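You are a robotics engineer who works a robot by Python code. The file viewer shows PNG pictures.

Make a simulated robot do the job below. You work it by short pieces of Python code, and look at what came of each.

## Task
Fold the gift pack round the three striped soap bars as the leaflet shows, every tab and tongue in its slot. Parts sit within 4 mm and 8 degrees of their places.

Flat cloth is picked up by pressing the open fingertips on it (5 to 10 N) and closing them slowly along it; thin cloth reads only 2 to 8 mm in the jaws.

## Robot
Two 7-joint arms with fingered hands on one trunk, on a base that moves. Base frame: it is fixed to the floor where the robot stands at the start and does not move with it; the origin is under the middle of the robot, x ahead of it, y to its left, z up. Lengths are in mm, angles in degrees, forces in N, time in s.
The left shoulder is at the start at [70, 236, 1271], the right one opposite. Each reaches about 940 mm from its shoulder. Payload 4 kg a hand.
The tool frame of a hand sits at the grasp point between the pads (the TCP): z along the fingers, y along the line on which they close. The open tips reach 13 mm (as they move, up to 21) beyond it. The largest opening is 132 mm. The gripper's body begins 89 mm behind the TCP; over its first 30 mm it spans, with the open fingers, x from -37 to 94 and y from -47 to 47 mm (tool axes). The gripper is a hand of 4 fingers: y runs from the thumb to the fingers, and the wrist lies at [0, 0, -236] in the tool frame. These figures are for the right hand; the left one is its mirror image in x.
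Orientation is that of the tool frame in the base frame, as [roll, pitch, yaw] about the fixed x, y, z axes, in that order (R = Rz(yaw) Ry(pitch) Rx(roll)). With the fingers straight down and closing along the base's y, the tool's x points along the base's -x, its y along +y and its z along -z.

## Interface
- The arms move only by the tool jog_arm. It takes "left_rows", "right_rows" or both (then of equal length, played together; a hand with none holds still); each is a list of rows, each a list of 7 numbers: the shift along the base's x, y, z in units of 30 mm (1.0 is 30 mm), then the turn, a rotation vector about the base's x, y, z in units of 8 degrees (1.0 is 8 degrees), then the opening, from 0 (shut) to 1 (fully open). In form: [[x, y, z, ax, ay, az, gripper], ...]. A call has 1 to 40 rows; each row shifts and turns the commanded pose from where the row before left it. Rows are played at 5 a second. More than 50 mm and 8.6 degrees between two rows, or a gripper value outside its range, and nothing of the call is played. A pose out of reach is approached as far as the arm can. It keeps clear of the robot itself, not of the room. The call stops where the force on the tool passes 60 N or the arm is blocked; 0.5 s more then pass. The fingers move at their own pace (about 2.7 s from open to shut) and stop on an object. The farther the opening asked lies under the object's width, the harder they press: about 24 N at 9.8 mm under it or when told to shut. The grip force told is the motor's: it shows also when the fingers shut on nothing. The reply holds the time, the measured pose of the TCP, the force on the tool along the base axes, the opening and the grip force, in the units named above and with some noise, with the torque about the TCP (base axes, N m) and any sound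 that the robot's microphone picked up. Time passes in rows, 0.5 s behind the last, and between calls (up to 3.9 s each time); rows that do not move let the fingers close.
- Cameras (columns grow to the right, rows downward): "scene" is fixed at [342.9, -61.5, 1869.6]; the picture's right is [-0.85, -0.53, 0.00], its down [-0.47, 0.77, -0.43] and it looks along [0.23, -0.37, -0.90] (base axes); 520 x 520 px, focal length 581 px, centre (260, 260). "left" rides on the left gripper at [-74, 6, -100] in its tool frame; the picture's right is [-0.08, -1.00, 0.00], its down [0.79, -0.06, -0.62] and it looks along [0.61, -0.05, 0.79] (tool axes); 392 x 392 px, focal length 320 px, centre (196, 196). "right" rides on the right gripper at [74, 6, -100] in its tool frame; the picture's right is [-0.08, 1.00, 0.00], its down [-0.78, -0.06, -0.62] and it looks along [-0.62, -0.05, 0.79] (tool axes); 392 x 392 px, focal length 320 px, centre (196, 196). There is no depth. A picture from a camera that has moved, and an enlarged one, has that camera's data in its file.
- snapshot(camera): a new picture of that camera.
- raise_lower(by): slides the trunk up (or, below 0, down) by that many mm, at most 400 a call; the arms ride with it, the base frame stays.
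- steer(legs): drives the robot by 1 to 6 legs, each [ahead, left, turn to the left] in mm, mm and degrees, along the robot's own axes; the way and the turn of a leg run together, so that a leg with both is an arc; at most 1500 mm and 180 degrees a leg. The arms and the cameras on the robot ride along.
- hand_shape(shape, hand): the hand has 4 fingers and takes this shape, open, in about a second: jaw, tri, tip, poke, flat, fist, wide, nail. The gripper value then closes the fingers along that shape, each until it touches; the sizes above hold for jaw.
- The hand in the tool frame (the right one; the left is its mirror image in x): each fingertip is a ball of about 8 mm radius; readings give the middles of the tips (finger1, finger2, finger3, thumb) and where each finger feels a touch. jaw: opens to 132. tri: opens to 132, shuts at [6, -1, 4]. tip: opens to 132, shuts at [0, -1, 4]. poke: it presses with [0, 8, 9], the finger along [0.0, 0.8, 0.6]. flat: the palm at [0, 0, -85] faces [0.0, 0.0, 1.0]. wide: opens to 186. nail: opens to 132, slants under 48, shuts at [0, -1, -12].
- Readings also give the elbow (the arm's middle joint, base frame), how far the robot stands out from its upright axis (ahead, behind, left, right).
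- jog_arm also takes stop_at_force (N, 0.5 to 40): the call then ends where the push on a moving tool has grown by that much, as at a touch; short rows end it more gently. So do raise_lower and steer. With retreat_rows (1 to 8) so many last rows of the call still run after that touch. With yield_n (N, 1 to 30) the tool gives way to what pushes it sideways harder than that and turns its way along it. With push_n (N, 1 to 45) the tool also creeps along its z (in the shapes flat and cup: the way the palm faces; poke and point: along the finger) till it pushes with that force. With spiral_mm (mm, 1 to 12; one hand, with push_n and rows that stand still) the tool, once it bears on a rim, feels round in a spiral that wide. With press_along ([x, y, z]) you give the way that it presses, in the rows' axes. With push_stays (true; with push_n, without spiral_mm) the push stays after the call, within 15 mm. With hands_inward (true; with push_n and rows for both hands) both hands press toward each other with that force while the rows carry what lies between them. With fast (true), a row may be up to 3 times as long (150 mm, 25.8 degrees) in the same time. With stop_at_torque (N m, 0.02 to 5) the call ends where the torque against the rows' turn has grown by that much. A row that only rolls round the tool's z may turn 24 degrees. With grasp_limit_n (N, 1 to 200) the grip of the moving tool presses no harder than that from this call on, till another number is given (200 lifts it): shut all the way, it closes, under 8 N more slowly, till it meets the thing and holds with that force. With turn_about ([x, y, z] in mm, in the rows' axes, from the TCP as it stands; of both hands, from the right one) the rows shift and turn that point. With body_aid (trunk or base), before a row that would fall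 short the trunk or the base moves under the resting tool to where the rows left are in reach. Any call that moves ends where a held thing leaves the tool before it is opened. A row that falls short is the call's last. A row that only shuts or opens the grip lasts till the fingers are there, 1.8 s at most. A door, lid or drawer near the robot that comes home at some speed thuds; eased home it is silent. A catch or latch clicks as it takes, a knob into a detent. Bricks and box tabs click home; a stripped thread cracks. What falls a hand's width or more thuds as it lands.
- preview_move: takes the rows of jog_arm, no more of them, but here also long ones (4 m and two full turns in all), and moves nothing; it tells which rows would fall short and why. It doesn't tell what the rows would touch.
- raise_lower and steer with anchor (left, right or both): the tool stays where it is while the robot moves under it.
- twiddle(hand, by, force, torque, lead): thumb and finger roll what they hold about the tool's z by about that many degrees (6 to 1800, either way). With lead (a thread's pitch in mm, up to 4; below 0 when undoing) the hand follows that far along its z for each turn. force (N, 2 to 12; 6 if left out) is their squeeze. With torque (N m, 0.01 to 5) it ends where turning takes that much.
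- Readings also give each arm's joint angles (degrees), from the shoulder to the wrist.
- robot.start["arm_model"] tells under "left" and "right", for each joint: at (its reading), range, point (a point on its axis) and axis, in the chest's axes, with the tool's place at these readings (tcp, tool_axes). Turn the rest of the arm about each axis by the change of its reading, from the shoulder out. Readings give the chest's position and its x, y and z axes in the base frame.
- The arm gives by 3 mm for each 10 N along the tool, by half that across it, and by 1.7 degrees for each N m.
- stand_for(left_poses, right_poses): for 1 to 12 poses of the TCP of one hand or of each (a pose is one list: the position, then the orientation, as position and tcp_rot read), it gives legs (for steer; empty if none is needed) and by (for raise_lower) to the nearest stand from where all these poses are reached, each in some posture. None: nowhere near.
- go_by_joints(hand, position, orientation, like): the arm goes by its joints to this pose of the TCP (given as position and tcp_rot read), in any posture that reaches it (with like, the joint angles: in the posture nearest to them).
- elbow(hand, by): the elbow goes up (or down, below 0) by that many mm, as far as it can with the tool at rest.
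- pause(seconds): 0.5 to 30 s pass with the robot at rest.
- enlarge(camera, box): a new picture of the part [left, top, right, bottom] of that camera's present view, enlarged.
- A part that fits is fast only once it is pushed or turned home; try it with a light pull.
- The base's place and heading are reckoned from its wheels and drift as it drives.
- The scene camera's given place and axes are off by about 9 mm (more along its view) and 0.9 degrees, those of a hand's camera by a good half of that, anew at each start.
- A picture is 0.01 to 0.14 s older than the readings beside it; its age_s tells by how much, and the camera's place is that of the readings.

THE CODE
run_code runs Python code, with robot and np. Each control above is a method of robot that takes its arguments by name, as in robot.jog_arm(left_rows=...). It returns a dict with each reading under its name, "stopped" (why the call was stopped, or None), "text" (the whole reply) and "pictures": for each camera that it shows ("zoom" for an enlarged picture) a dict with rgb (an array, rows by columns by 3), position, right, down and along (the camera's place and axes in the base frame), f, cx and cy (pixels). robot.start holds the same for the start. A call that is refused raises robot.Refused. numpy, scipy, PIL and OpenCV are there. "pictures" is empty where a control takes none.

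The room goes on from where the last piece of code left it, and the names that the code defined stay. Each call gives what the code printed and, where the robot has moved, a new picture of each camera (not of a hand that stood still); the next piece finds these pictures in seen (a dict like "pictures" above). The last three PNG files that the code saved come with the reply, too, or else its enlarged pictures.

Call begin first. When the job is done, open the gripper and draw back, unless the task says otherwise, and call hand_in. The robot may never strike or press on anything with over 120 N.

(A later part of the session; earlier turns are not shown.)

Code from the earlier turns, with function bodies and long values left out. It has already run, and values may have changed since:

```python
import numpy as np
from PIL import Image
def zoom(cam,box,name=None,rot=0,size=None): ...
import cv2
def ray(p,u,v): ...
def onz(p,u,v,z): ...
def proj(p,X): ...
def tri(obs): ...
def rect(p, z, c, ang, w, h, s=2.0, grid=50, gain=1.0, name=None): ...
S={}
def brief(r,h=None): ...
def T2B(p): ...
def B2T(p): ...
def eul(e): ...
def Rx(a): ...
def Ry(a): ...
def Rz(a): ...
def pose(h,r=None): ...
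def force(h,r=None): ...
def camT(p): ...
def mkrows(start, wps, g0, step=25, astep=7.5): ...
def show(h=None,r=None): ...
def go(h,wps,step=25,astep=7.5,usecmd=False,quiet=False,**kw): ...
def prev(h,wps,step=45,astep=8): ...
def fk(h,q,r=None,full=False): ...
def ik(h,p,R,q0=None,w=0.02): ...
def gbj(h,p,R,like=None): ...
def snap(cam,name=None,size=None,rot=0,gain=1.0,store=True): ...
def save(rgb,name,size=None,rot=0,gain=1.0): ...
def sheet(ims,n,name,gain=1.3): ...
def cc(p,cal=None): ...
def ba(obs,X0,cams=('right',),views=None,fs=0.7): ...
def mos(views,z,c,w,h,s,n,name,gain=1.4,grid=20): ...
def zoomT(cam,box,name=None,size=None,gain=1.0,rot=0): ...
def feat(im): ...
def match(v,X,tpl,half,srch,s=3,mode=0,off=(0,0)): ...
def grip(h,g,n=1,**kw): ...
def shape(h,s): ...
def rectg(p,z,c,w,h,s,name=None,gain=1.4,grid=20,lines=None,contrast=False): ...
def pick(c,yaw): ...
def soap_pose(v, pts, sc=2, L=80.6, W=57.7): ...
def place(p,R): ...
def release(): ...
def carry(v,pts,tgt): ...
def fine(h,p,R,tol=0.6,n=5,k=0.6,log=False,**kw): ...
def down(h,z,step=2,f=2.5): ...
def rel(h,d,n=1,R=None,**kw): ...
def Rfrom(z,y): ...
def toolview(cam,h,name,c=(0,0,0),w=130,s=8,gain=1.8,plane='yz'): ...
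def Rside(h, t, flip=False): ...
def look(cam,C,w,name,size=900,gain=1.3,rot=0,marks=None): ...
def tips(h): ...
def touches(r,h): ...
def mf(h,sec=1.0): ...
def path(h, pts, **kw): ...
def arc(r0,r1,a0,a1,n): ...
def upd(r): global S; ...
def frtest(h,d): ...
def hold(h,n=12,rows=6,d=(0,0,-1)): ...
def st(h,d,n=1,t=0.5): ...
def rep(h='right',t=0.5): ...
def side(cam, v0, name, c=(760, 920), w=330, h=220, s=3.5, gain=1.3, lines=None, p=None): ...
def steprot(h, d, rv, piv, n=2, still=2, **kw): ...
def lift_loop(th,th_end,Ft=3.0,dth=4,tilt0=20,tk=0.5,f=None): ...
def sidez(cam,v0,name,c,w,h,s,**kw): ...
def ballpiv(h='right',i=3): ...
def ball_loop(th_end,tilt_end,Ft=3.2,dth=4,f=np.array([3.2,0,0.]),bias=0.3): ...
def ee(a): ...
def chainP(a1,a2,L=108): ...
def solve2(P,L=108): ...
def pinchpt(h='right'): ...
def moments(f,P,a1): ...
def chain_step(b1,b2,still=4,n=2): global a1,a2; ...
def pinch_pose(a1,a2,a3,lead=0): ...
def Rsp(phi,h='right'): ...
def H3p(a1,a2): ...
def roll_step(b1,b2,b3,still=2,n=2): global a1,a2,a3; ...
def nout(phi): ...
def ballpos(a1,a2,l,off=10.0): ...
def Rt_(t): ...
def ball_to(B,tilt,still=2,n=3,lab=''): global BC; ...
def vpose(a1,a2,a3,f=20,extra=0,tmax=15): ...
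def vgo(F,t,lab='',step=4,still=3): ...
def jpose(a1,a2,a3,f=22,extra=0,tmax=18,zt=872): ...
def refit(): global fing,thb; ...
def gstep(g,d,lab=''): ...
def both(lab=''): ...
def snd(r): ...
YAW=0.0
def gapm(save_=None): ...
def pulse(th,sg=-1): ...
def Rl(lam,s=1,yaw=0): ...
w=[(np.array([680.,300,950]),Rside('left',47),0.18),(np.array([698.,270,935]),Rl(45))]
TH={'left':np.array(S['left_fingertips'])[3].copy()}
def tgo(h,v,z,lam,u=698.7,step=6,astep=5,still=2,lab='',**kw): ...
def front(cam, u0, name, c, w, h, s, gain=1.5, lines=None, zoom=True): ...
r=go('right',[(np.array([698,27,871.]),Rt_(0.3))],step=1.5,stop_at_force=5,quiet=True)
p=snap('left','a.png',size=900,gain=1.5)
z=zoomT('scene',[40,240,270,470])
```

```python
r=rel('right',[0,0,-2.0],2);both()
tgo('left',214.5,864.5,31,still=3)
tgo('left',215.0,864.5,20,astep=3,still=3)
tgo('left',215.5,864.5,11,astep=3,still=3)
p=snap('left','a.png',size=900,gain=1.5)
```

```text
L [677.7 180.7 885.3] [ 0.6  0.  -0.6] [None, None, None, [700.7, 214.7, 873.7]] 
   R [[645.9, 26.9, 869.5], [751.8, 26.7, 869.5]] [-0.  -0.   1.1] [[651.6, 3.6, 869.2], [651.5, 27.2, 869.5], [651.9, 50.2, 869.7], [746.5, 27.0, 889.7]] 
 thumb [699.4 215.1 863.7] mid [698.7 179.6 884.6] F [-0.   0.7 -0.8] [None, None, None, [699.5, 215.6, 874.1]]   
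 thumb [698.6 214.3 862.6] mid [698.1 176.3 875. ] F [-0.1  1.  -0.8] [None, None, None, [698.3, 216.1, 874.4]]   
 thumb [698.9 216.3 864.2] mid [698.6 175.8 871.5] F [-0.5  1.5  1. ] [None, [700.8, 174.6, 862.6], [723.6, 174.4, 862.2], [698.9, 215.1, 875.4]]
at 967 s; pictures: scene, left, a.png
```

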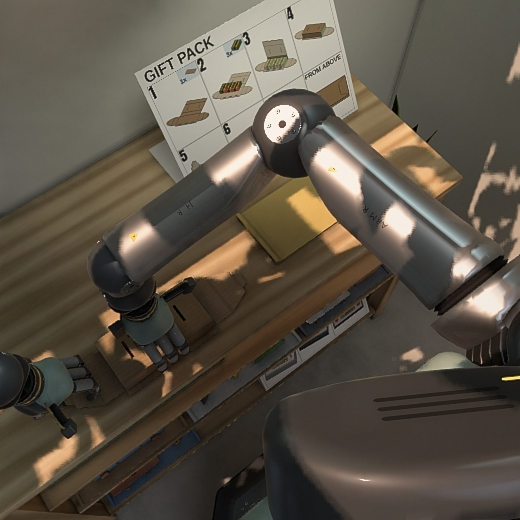

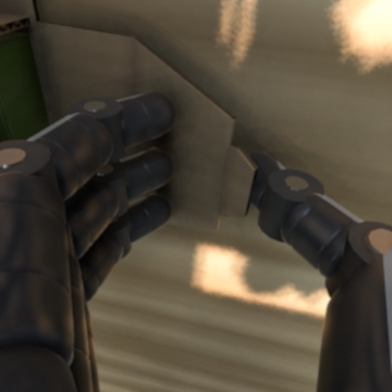

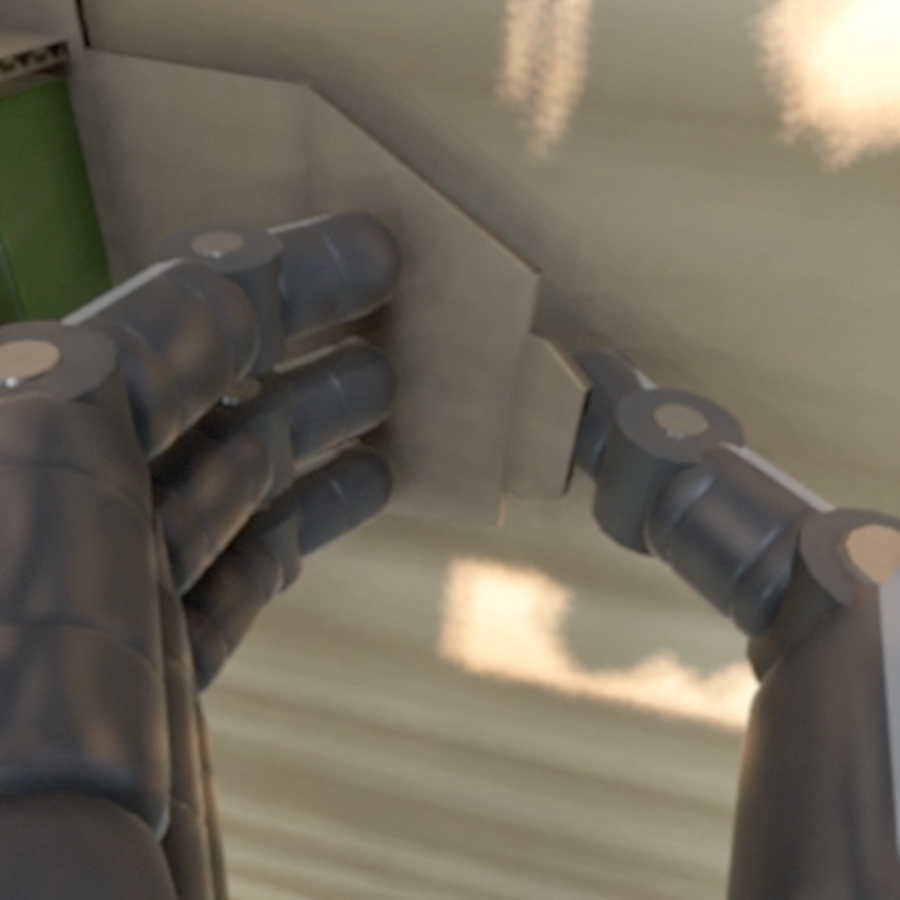

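```python
tgo('left',216,864,5,astep=3,still=3)
tgo('left',215.5,863.5,-1,astep=3,still=3)
p=snap('left','a.png',size=900,gain=1.5)
```

```text
thumb [699.8 213.6 864.1] mid [699.2 172.9 866.3] F [-1.9  0.2  2.8] [None, [702.1, 173.3, 858.1], [724.4, 172.3, 857.7], [700.1, 210.3, 875.9]]   
 thumb [699.5 215.3 867. ] mid [699.9 174.  863.7] F [-2.3 -1.7  8.8] [[676.4, 174.9, 854.6], [700.0, 175.1, 856.0], [722.5, 175.0, 855.6], [701.0, 207.8, 868.0]]
at 971 s; pictures: scene, left, a.png
```

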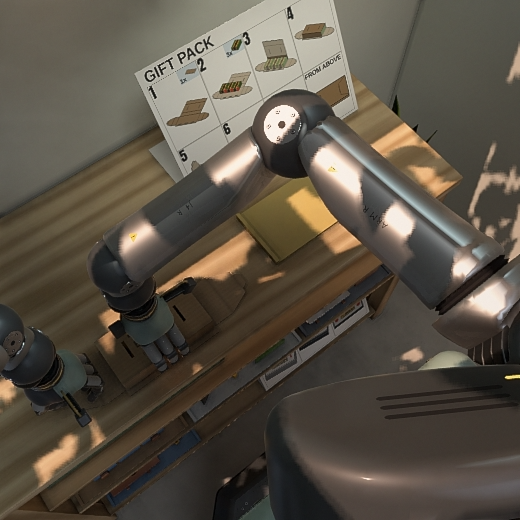

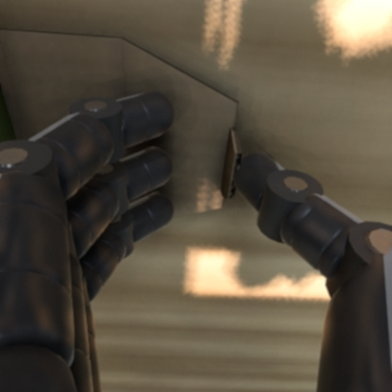

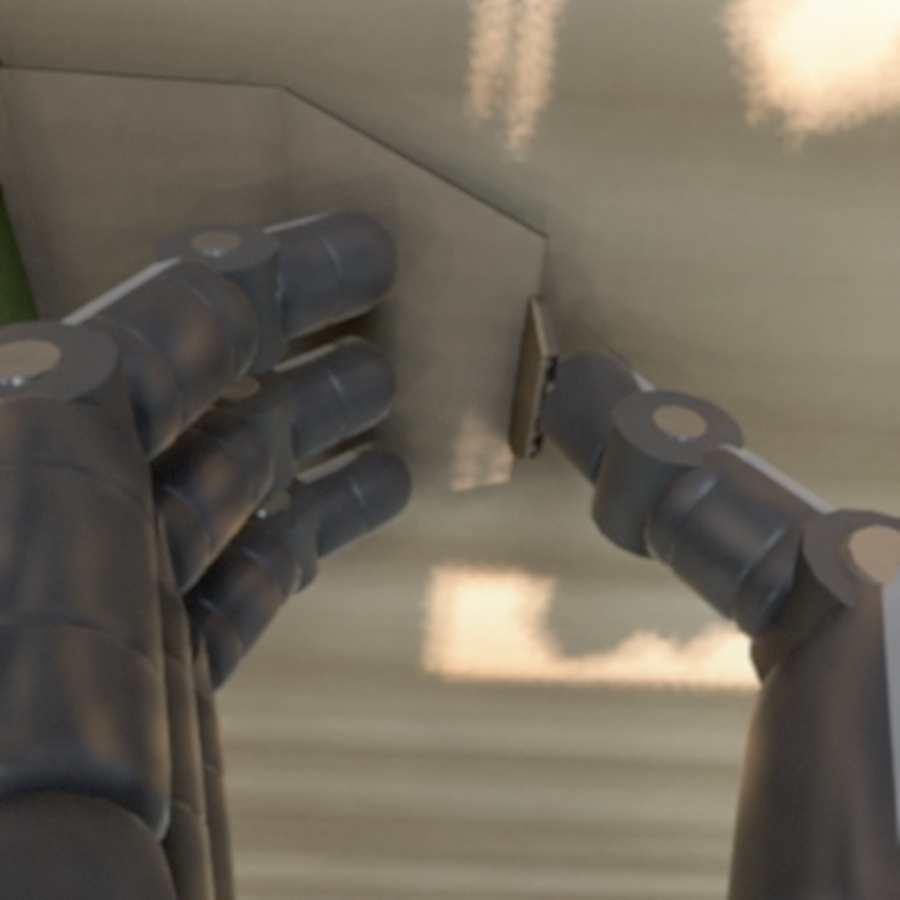

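```python
def lst(h,d,n=1,lab=''):
    r=rel(h,d,n);s1=snd(r);r=upd(robot.pause(seconds=0.6));t=tips(h)
    print(lab,'thumb',t[3].round(1),'mid',t[1].round(1),'F',B2T(r[h+'_mean force']).round(1),touches(r,h),s1+snd(r) or '');return B2T(r[h+'_mean force'])
def tview(h,name,vc,z=863,uc=698.7):
    p=look(h,(uc,vc,z-5),70,'tmp.jpg');rectg(p,z,(uc,vc),60,60,12,name,grid=5)
lst('left',[0,-1,1.8])
lst('left',[0,-3,0],2)
tview('left','a.png',206)
lst('left',[0,-2.5,0],2)
tview('left','b.png',206)
```

```text
thumb [699.8 216.1 864.9] mid [700.1 174.4 863.5] F [-0.3  1.1  4.4] [None, [700.7, 176.0, 854.3], [725.0, 175.2, 853.9], [699.8, 208.7, 866.7]] 
 thumb [699.6 214.8 866.6] mid [699.5 174.6 863.5] F [-0.6  2.2  3.9] [None, None, [722.7, 174.3, 854.9], [699.6, 207.5, 865.9]] 
 thumb [698.9 214.2 865. ] mid [698.9 173.5 862.6] F [-1.3  3.7  4.6] [[676.3, 174.6, 852.7], None, [722.6, 174.2, 853.6], [699.0, 206.3, 863.5]]
at 975 s; pictures: scene, left, a.png, b.png
```

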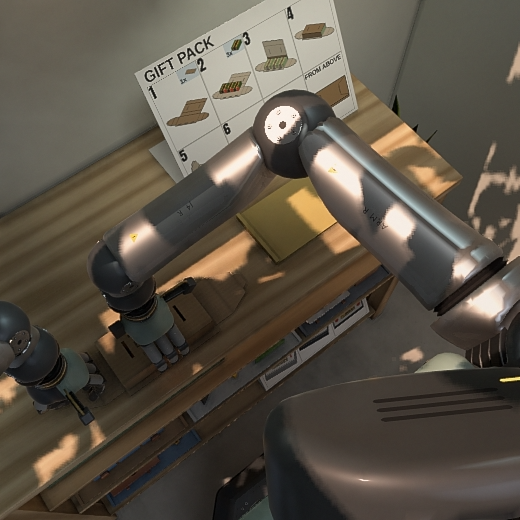

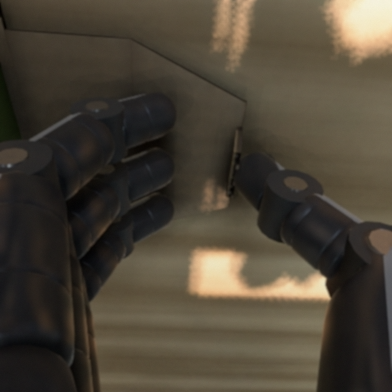

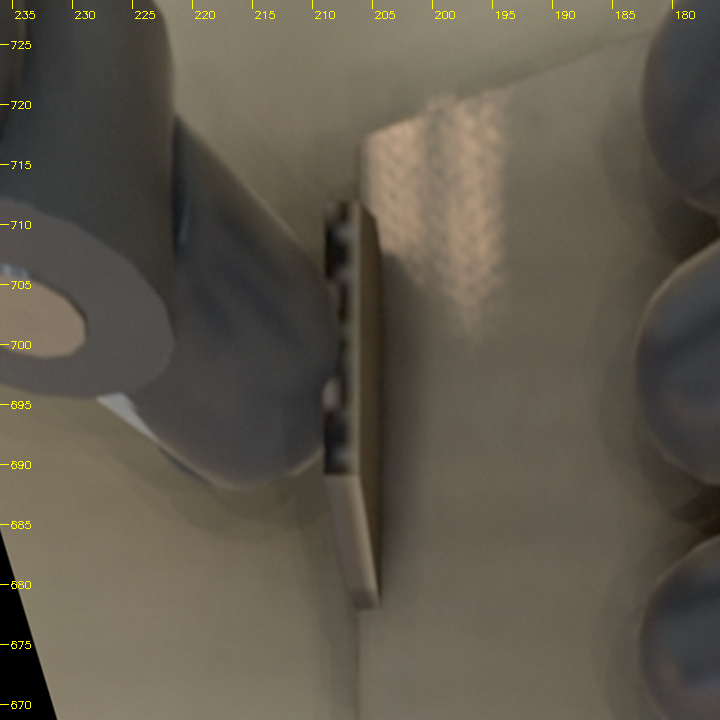

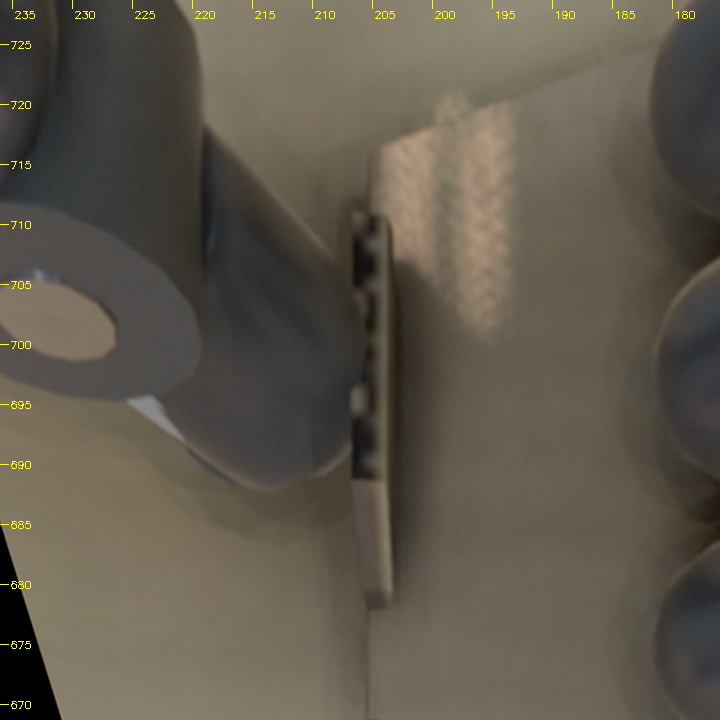

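```python
lst('left',[0,-0.5,1.5])
tview('left','a.png',204,z=862.5)
lst('left',[0,-2.0,0],2)
tview('left','b.png',204,z=862.5)
```

```text
thumb [698.8 211.6 866.4] mid [699.4 170.7 865. ] F [-0.5  2.7  2.6] [None, None, [724.1, 170.2, 854.0], [699.0, 205.5, 865.6]] 
 thumb [698.8 210.8 865.4] mid [698.7 169.1 862.8] F [-0.5  2.7  2.4] [[679.6, 170.1, 853.5], None, [726.8, 170.1, 853.2], [698.3, 204.6, 861.9]]
at 979 s; pictures: scene, a.png, b.png
```

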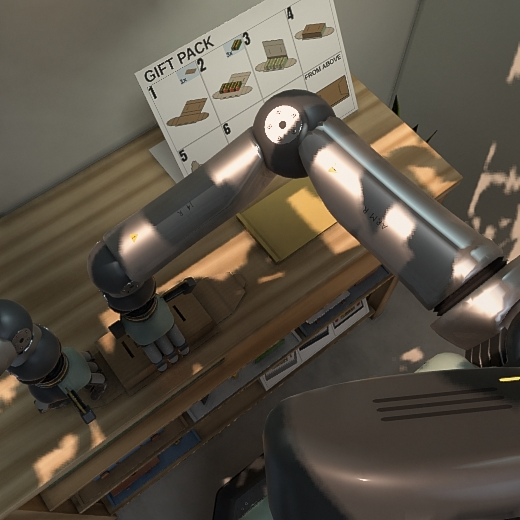

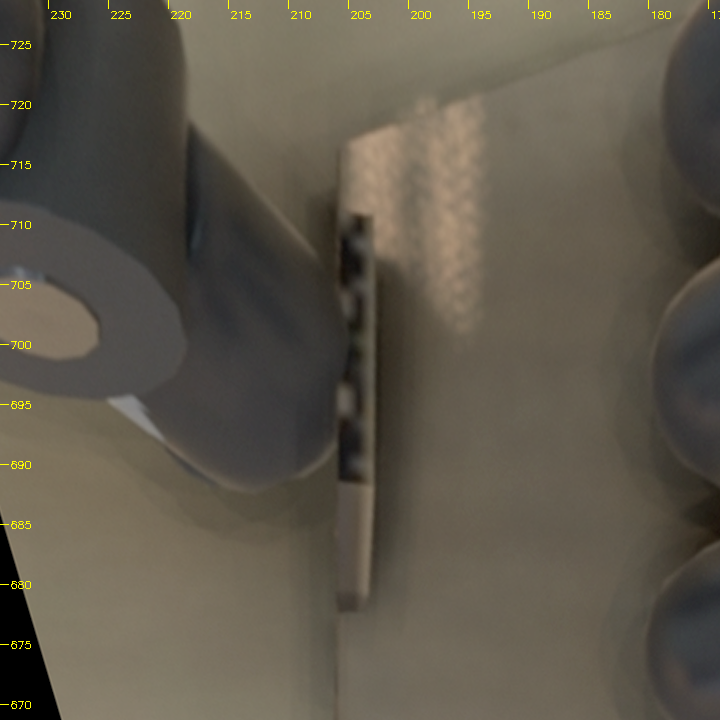

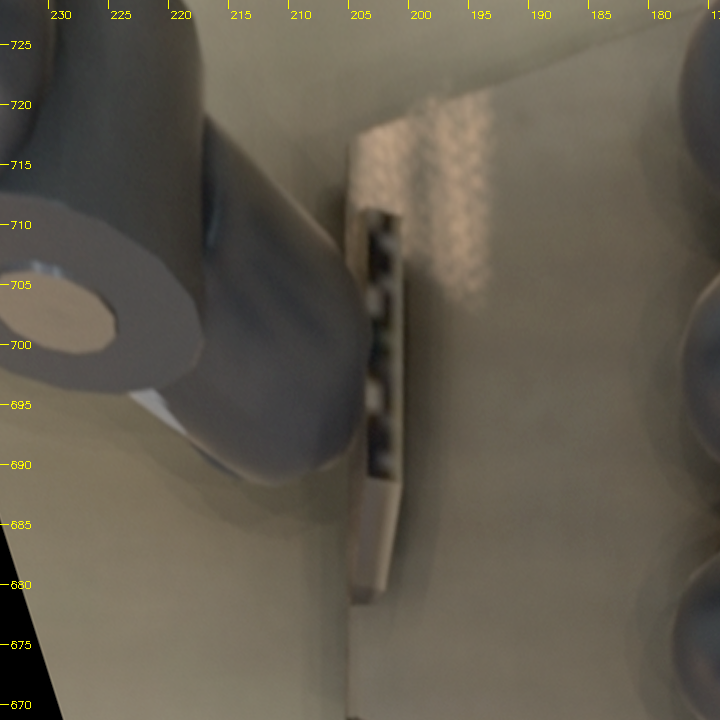

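```python
lst('left',[0,-3.0,0.3],2)
tview('left','a.png',204,z=862)
upd(robot.pause(seconds=1))
lst('left',[0,12,3],3)
tview('left','b.png',206,z=864)
```

```text
thumb [699.7 210.5 864.7] mid [699.9 168.9 862.8] F [-0.   2.4  1.1] [None, None, [725.6, 169.4, 853.1], [699.6, 202.5, 862.1]] 
 thumb [699.2 221.2 868.6] mid [699.5 181.8 865.8] F [-0.5 -0.1 -0.1] None
at 984 s; pictures: scene, left, a.png, b.png
```

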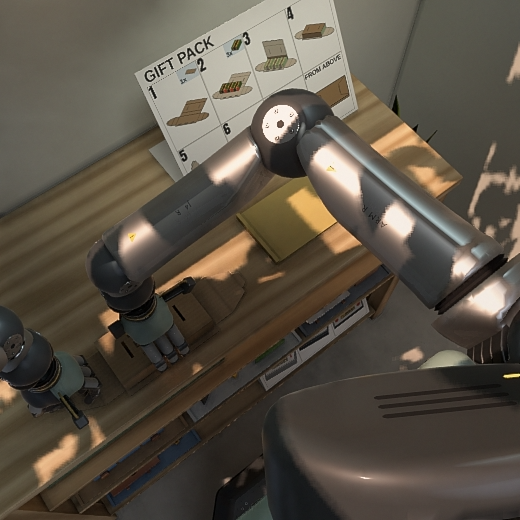

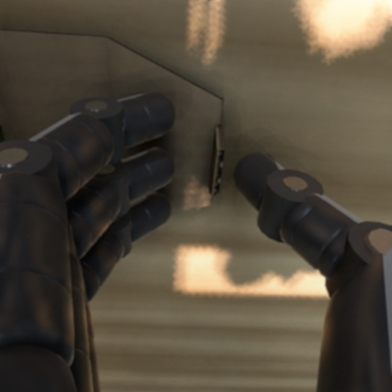

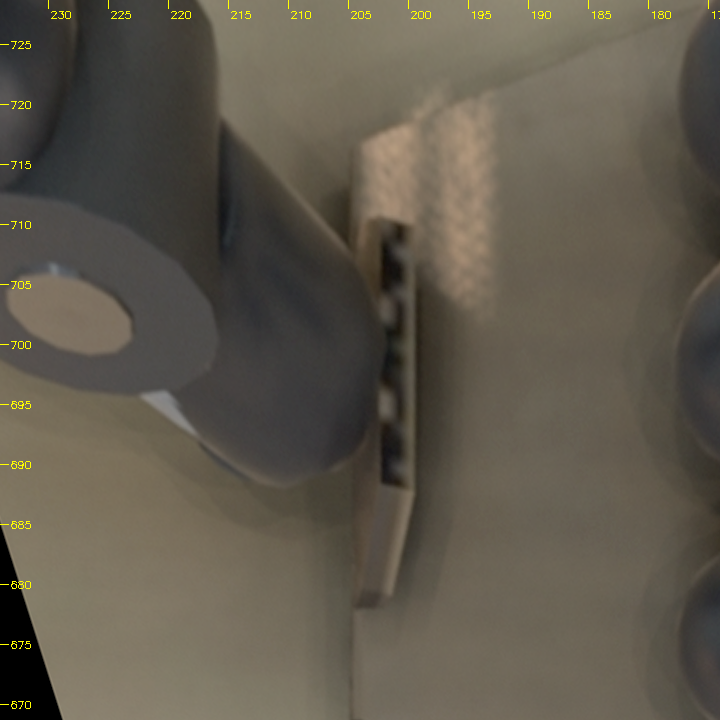

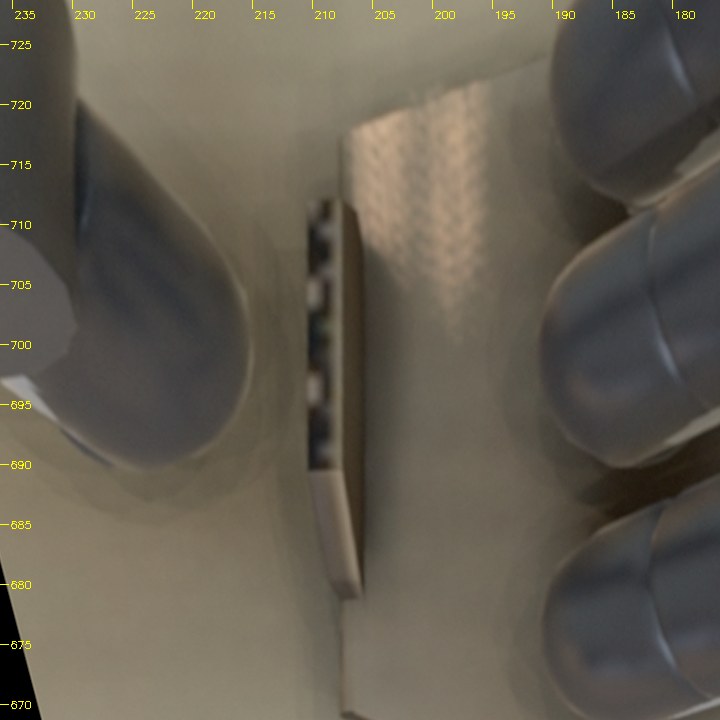

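```python
tgo('left',223,868,45,astep=6)
r=go('right',[(np.array([698,27,902.]),Rt_(0.3)),(None,None,None,2)],step=5,quiet=True);print(r['stopped'],snd(r));both()
p=snap('left','a.png',size=800,gain=1.5)
tgo('left',196,867,45,step=6,stop_at_force=4)
p=snap('left','b.png',size=800,gain=1.5)
```

```text
thumb [699.8 224.3 868.4] mid [700.  192.5 895.6] F [-0.1 -0.3  0.1] None   
None []
 L [676.3 192.1 895.9] [-0.1 -0.1  0.4] None 
   R [[648.2, 29.1, 897.0], [755.7, 29.0, 899.9]] [-0.1  0.  -3.9] [[653.8, 5.5, 896.9], [654.1, 29.0, 897.8], [653.2, 52.1, 897.7], [746.8, 28.9, 900.7]] 
 thumb [698.6 196.9 866.9] mid [699.  165.3 894.3] F [-0.1  0.  -0.5] None
at 990 s; pictures: scene, right, left, a.png, b.png
```

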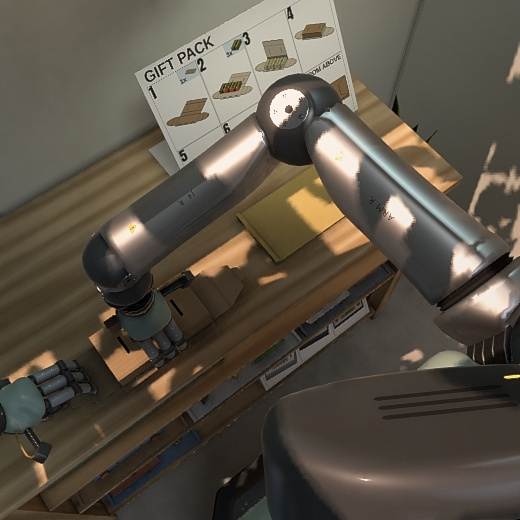

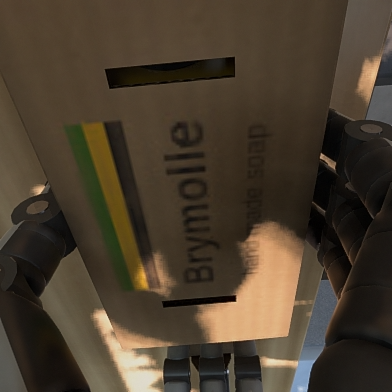

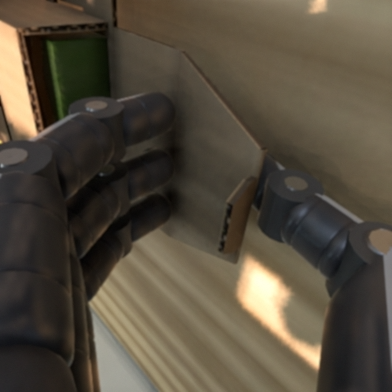

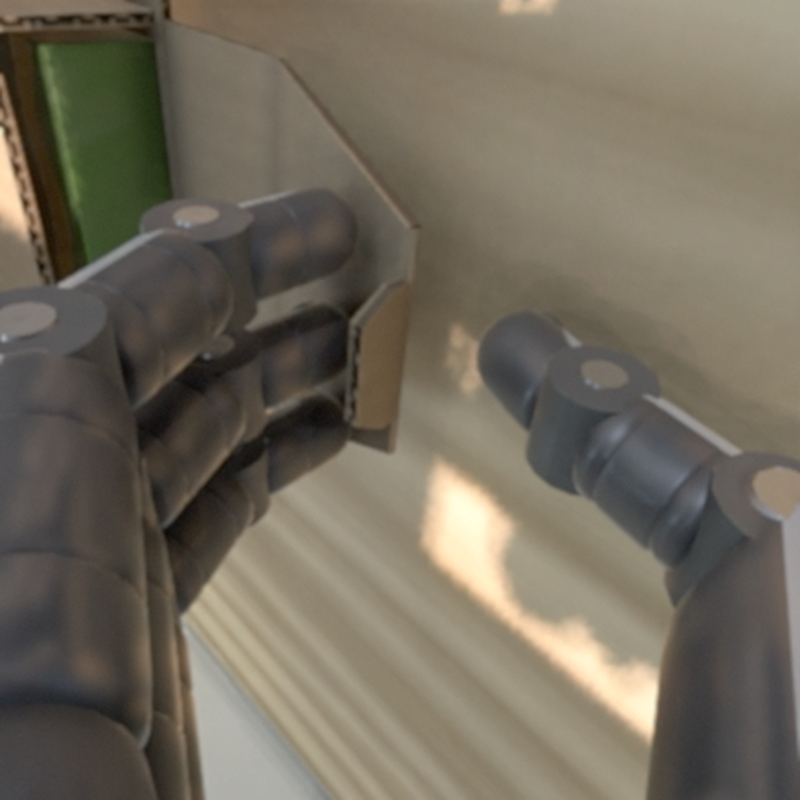

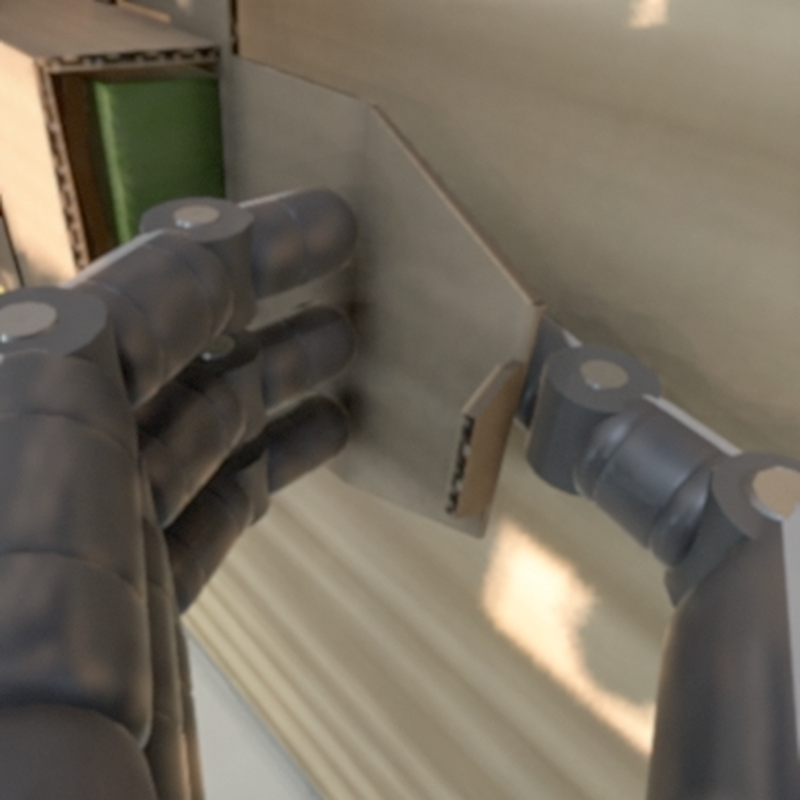

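```python
r=go('right',[(np.array([698,27,881.]),Rt_(0.3)),(None,None,None,1)],step=5,quiet=True);print(r['stopped'],snd(r))
r=go('right',[(np.array([698,27,871.]),Rt_(0.3))],step=1.2,stop_at_force=5,quiet=True);print(r['stopped'],snd(r),pose('right')[0].round(1))
both()
r=grip('right',0.86,1,grasp_limit_n=200);upd(robot.pause(seconds=0.5));print(snd(r))
p,R=pose('right')
r=go('right',[(np.array([p[0],-8,874.]),Rt_(0.3)),(None,None,None,2)],step=8,quiet=True)
r=grip('right',0.5,9,grasp_limit_n=5);r=grip('right',0.5,3,grasp_limit_n=12);both()
z=zoomT('scene',[40,240,270,470]);rectg(z,853,(698,25),440,180,2.6,'b.png')
```

```text
None []
None [] [697.8  27.6 873.4]
 L [675.3 165.  894.9] [ 0.2 -0.3 -1.4] [None, None, None, [698.5, 193.6, 875.1]] 
   R [[647.2, 27.8, 869.1], [753.9, 27.1, 869.7]] [-1.2 -0.5  1.5] [[652.9, 3.6, 868.1], [652.9, 27.1, 869.5], [652.7, 50.8, 868.7], [748.8, 28.5, 889.8]] 
[]
 L [675.3 165.1 894.8] [-0.5 -0.1 -1.2] [None, None, None, [698.5, 193.6, 874.4]] 
   R [[648.8, -8.4, 866.8], [756.4, -8.9, 868.3]] [ 1.1 -0.6  0.2] [[654.9, -31.4, 867.1], [654.0, -8.3, 867.7], [653.4, 15.0, 866.9], [748.9, -8.4, 888.6]]
at 1003 s; pictures: scene, right, b.png
```

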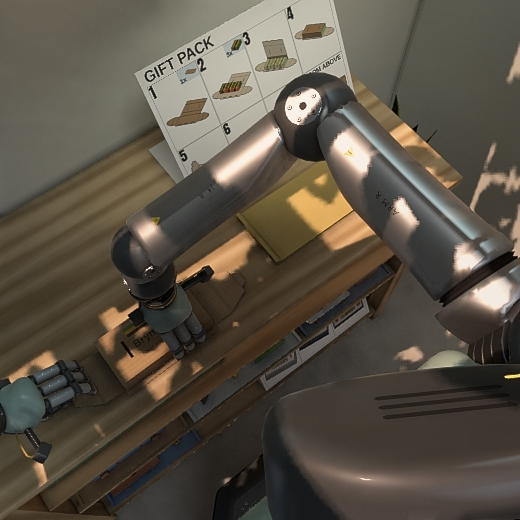

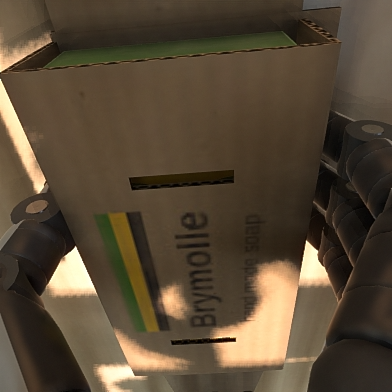

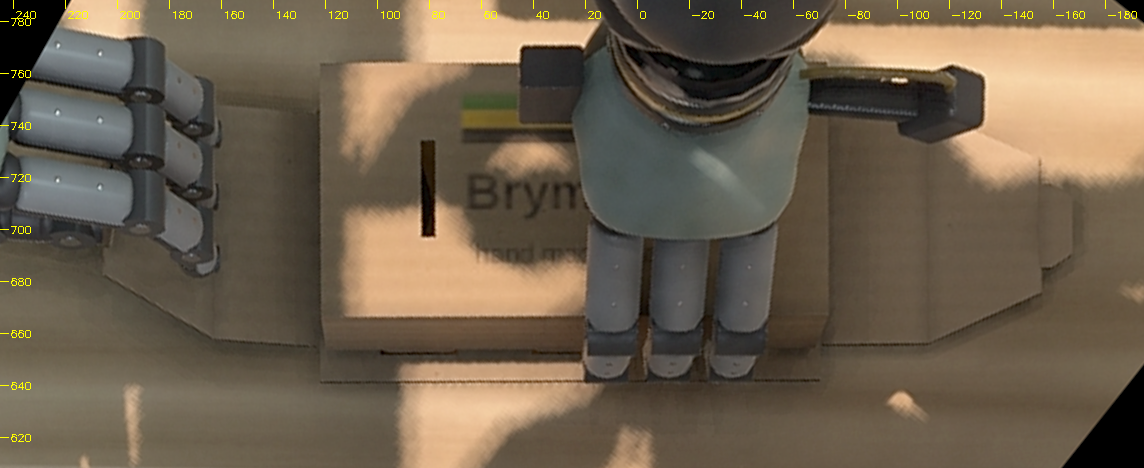

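```python
UC=700.3;VC=25.8
def sarc(h,a0,a1,r0,r1,lam,n,**kw):
    s=1 if h=='left' else -1;R=Rl(lam,s,YAW);w=[]
    for k in range(1,n+1):
        a=np.radians(a0+(a1-a0)*k/n);rr=r0+(r1-r0)*k/n
        w.append((np.array([UC,VC+s*(96.3+rr*np.cos(a)),851.5+rr*np.sin(a)])-R@TH[h],R,None,1))
    r=go(h,w+[(None,None,None,3)],quiet=True,**kw);t=tips(h)
    print(a1,'thumb',t[3].round(1),'F',B2T(r.get(h+'_mean force',r[h+'_force'])).round(1),touches(r,h),r['stopped'] or '','REACH' if 'reach' in r['text'] else '',snd(r) or '')
sarc('left',11.6,45,76,74,45,8)
snap('left','a.png',size=700,gain=1.5)
sarc('left',45,80,74,73.5,45,8)
snap('left','b.png',size=700,gain=1.5)
```

```text
45 thumb [701.8 174.1 904.9] F [-0.1  0.9 -1.2] [None, None, None, [701.8, 166.2, 908.9]]   
80 thumb [700.  135.2 923.6] F [0.3 1.1 0.1] [None, None, None, [700.0, 126.2, 921.1]]
at 1008 s; pictures: scene, left, a.png, b.png
```

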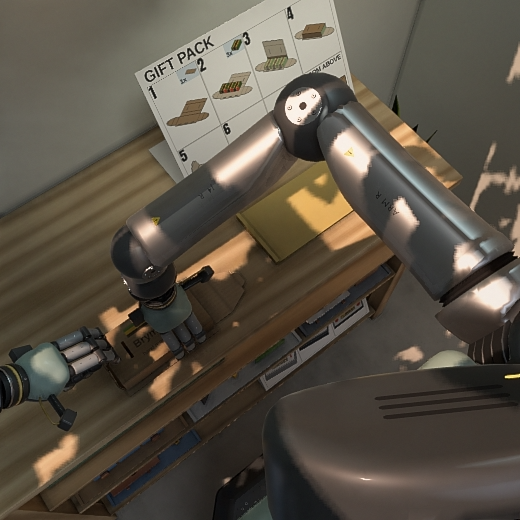

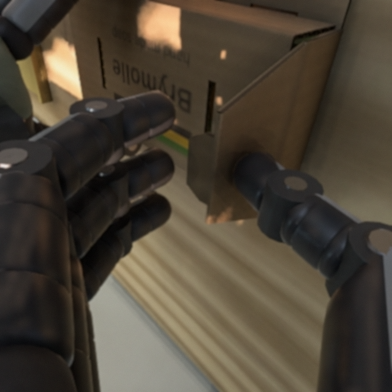

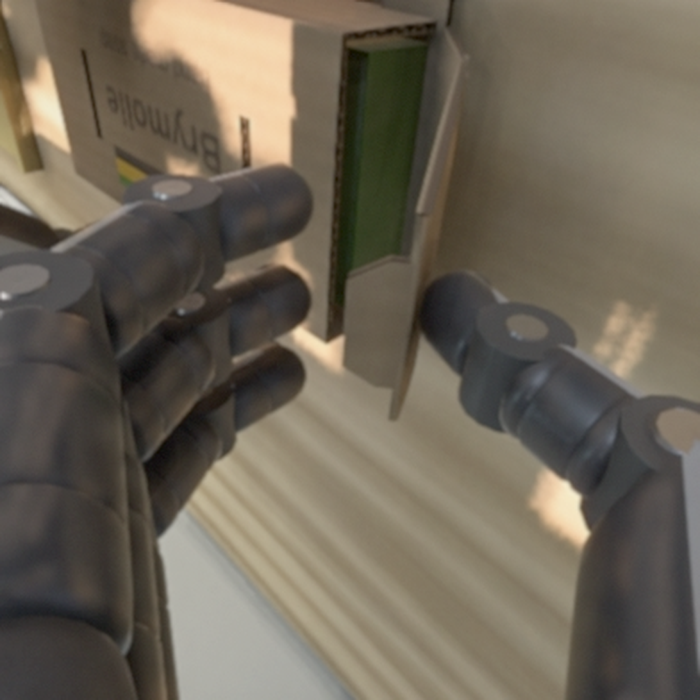

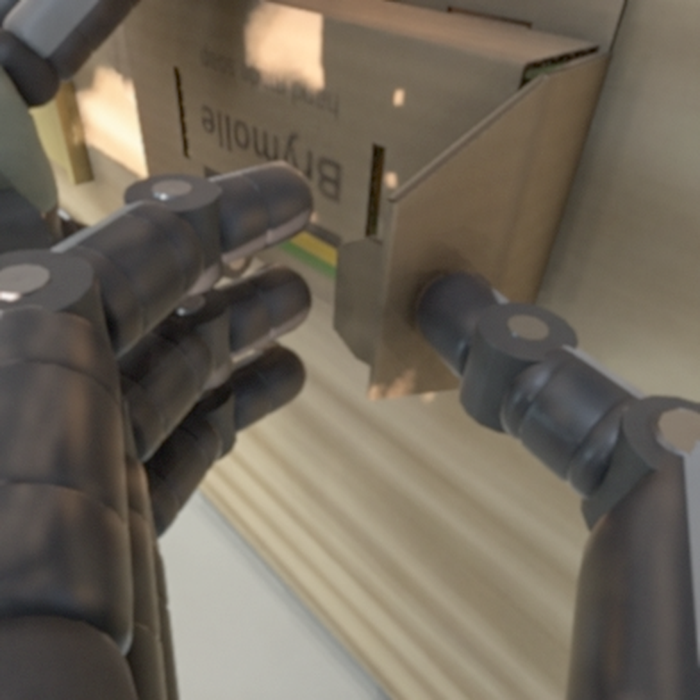

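```python
sarc('left',80,92,73.5,73.5,45,4)
snap('left','a.png',size=700,gain=1.5)
upd(robot.pause(seconds=1.5))
sarc('left',92,56,73.5,75,45,8)
snap('left','b.png',size=700,gain=1.5)
```

```text
92 thumb [700.7 119.3 923.3] F [-0.   3.8  0.7] [None, None, None, [702.3, 114.0, 916.0]]   
56 thumb [699.7 162.3 913.5] F [-0.2 -0.2 -0.2] None
at 1013 s; pictures: scene, left, a.png, b.png
```

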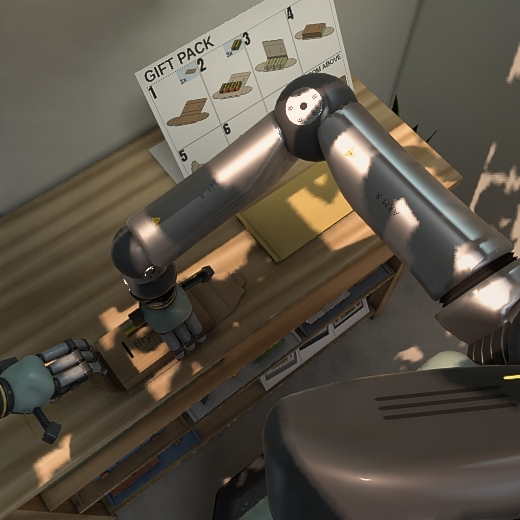

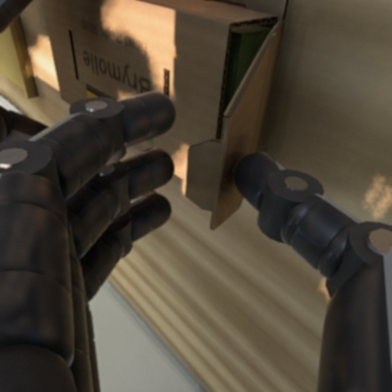

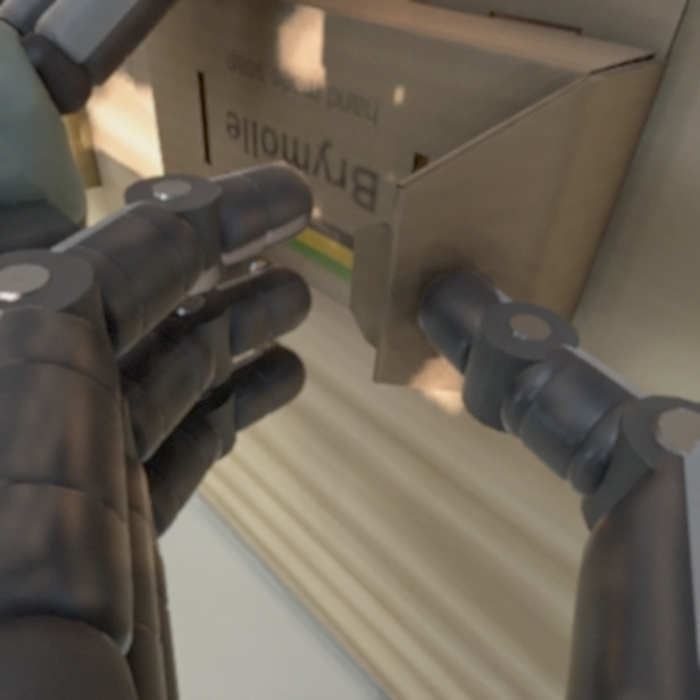

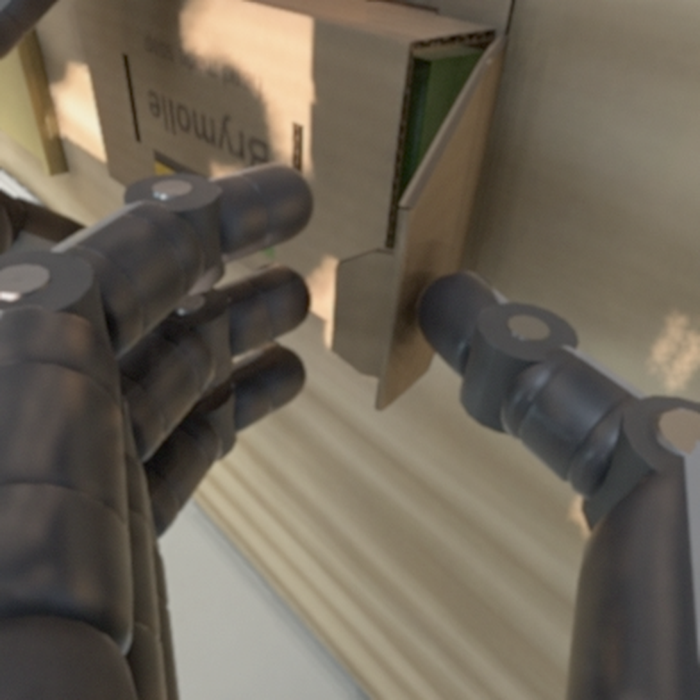

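```python
p,R=pose('left')
r=go('left',[(p+[0,22,35],R),(p+[0,60,70],R)],step=10,quiet=True,stop_at_force=5);print(r['stopped'])
r=grip('right',0.9,1,grasp_limit_n=200);upd(robot.pause(seconds=0.5));print(snd(r))
p,R=pose('right')
w=[(p+[0,0,70],R),(np.array([690,-150,990.]),Rt_(0),0.18),(np.array([698,-200,975.]),Rl(45,-1))]
print(prev('right',w)['text'][:60])
r=go('right',w+[(None,None,None,3)]);upd(robot.pause(seconds=1.5))
TH['right']=np.array(S['right_fingertips'])[3].copy();print(S['right_fingertips'])
z=zoomT('scene',[40,150,370,480]);rectg(z,853,(720,-40),600,260,2,'b.png')
```

```text
None
[]
every row is in reach
right fingertips at the last pose, as now bent (base frame): [[584.0, -370.0, 1019.0], [606.0, -378.0, 1019.0], [628.0, -386.0, 1019.0], [572.0, -470.0, 923.0]]
every row is in reach
right fingertips at the last pose, as 
t=1025.4 stopped=None
 right: p=[ 699.7 -200.5  973.8] z=[ 0.002  0.71  -0.705] y=[0.002 0.705 0.71 ] F=[-0.6 -0.6  0.1] gap=23.9 gf=0.0 q=[  87   67 -107  105  -41   29   44]
   ["right joints allow a turn about the tool's z of: [130.0, -220.0]"]
[[22.9, 19.9, 4.7], [-0.8, 19.6, 4.6], [-22.9, 20.4, 4.8], [0.1, -21.8, 2.6]]
at 1027 s; pictures: scene, right, left, b.png
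```

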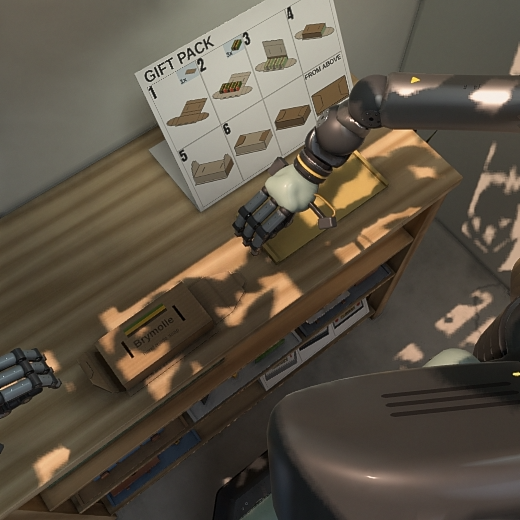

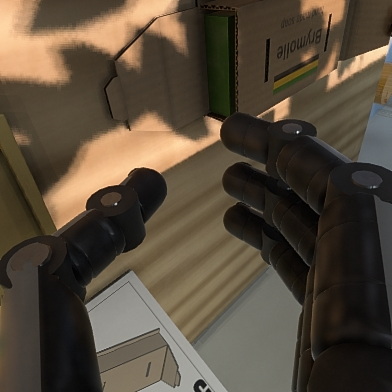

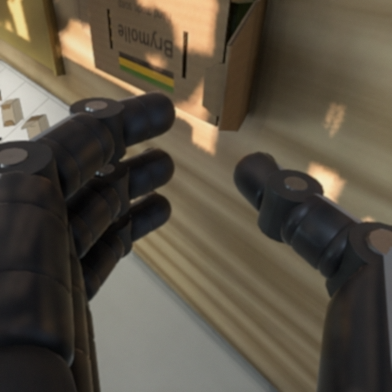

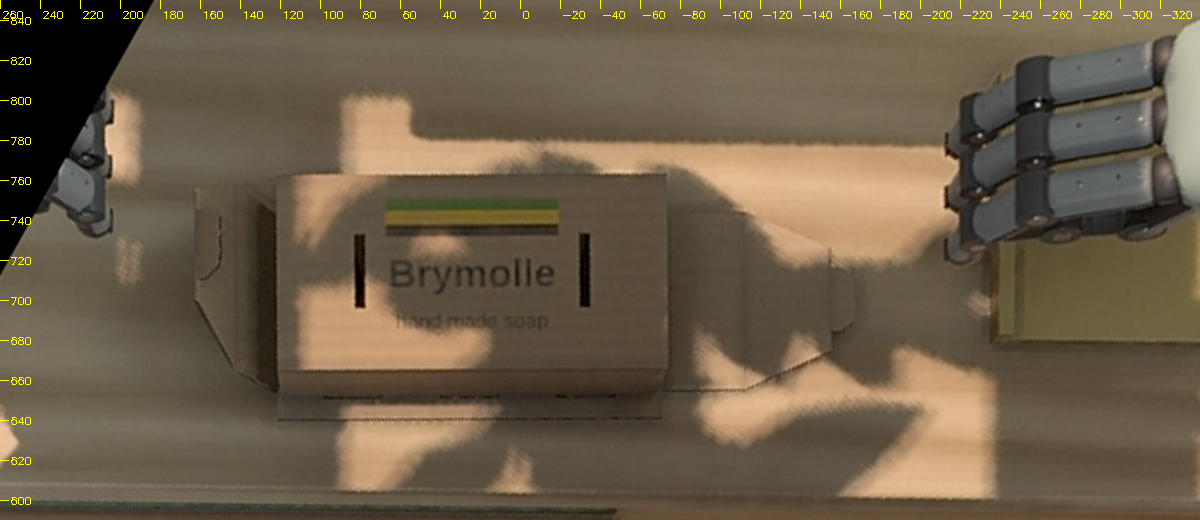

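```python
p,R=pose('left')
w=[(np.array([700,170,1020.]),Rl(20),0.9),(np.array([700,90,1010.]),Rt_(0.3)),(np.array([700,26,990.]),Rt_(0.3)),(np.array([700,26,915.]),Rt_(0.3))]
print(prev('left',w+[(np.array([700,26,874.]),Rt_(0.3)),(np.array([700,58,905.]),Rt_(0.3))])['text'][:60])
r=go('left',w+[(None,None,None,2)]);print(tips('left').round(1))
p=look('right',(700,-68,860),130,'tmp.jpg');rectg(p,853,(700,-68),50,110,9,'a.png',grid=10)
```

```text
every row is in reach
left fingertips at the last pose, as now bent (base frame): [[666.0, -155.0, 901.0], [658.0, -177.0, 900.0], [650.0, -198.0, 900.0], [698.0, -191.0, 902.0]]
every row is in reach
left fingertips at the last pose, as n
t=1032.7 stopped=None
 left: p=[699.   29.9 912.8] z=[-0.005  0.002 -1.   ] y=[-1.     0.005  0.005] F=[ 0.   0.5 -0.1] gap=118.6 gf=0.0 q=[  98   12 -116   98  -65    5   -5]
   ["left joints allow a turn about the tool's z of: [180.0, -180.0]"]
[[632.4  53.7 907.7]
 [631.9  29.8 907.8]
 [631.8   7.1 907.6]
 [767.6  29.3 908.3]]
at 1033 s; pictures: scene, left, a.png
```

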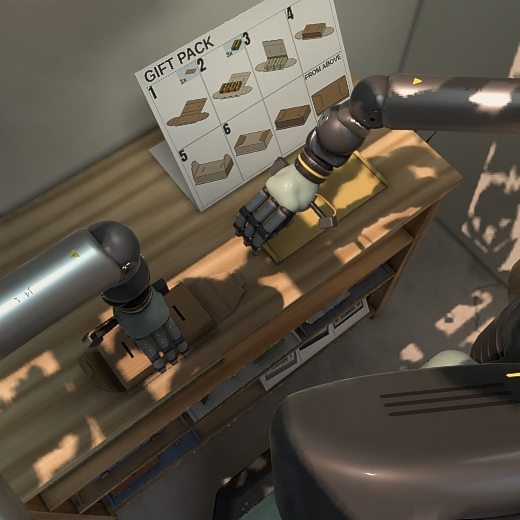

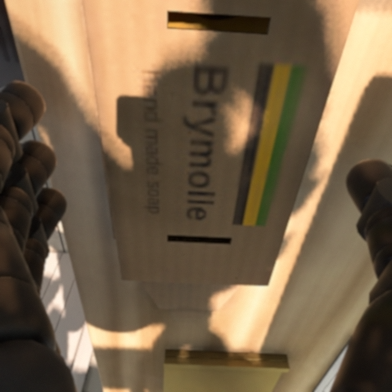

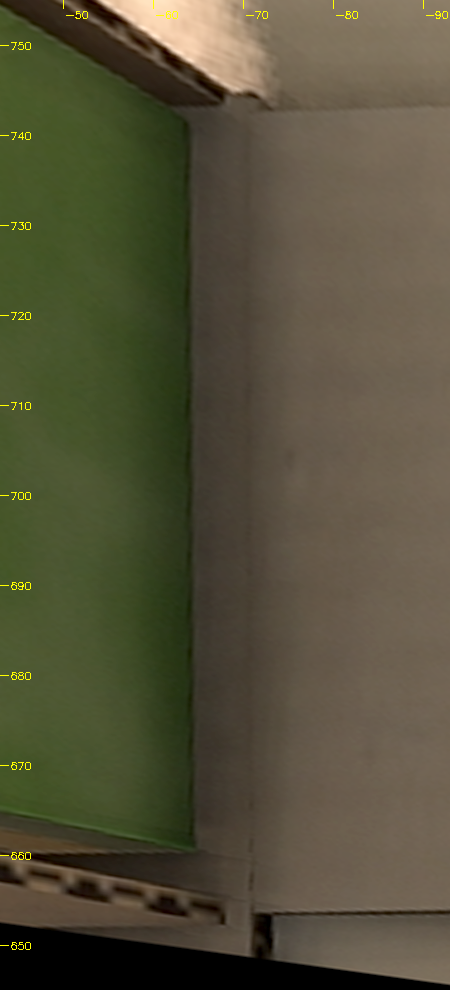

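```python
R=Rt_(0.3);p=np.array([699.0,26.5,873.5])
go('left',[(p,R),(None,None,None,2)],step=8,quiet=True,stop_at_force=5);fine('left',p,R,tol=0.9,n=3);print(tips('left').round(1))
r=grip('left',0.5,9,grasp_limit_n=5);r=grip('left',0.5,4,grasp_limit_n=14);both();print(S['left_finger_gap'],S['left_gripper_force'])
p,_=pose('left');PL0=p.copy()
r=rel('left',[0,0,6],3);print(r['stopped'],snd(r));both()
r=go('left',[(np.array([699,58.5,PL0[2]+31]),R),(None,None,None,2)],step=5,quiet=True);print(r['stopped'],snd(r));both()
tgo('right',-160,905,45,u=698.5,step=15)
z=zoomT('scene',[40,240,270,470]);rectg(z,884,(698,58),440,180,2.6,'b.png')
p=look('right',(698,-115,884),110,'tmp.jpg');rectg(p,884,(698,-110),110,110,7,'a.png',grid=10)
```

```text
[[630.6  48.5 868.3]
 [630.2  24.6 868.5]
 [630.3   1.9 868.4]
 [765.9  25.  868.8]]
 L [646.4  48.3 868.3] [0.9 0.3 0.1] [[652.7, 49.2, 868.1], [652.7, 25.1, 868.8], [651.6, 1.5, 868.6], [747.6, 25.8, 889.8]] 
   R [[700.0, -185.3, 983.9], [699.1, -215.9, 955.9]] [ 0.1  0.1 -0.2] None 
87.2 14.1
None []
 L [647.5  47.9 875.5] [ 0.   0.5 -3.7] [[653.4, 47.7, 875.8], [653.5, 24.1, 875.8], [653.1, 2.0, 875.4], [748.9, 25.2, 896.9]] 
   R [[700.1, -185.3, 983.9], [699.2, -215.8, 955.9]] [-0.2  0.1 -0.4] None 
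None []
 L [648.4  81.4 898.3] [-0.1  0.1 -3.7] [[654.8, 81.2, 898.7], [654.0, 58.2, 898.6], [654.1, 35.0, 898.6], [748.9, 58.2, 920.8]] 
   R [[699.9, -185.0, 984.0], [699.0, -215.6, 956.0]] [ 0.1 -0.4  0.2] None 
 thumb [ 698.8 -160.   906.2] mid [ 699.9 -129.2  933.9] F [ 0.  -0.2  0.1] None
at 1048 s; pictures: scene, right, left, b.png, a.png
```

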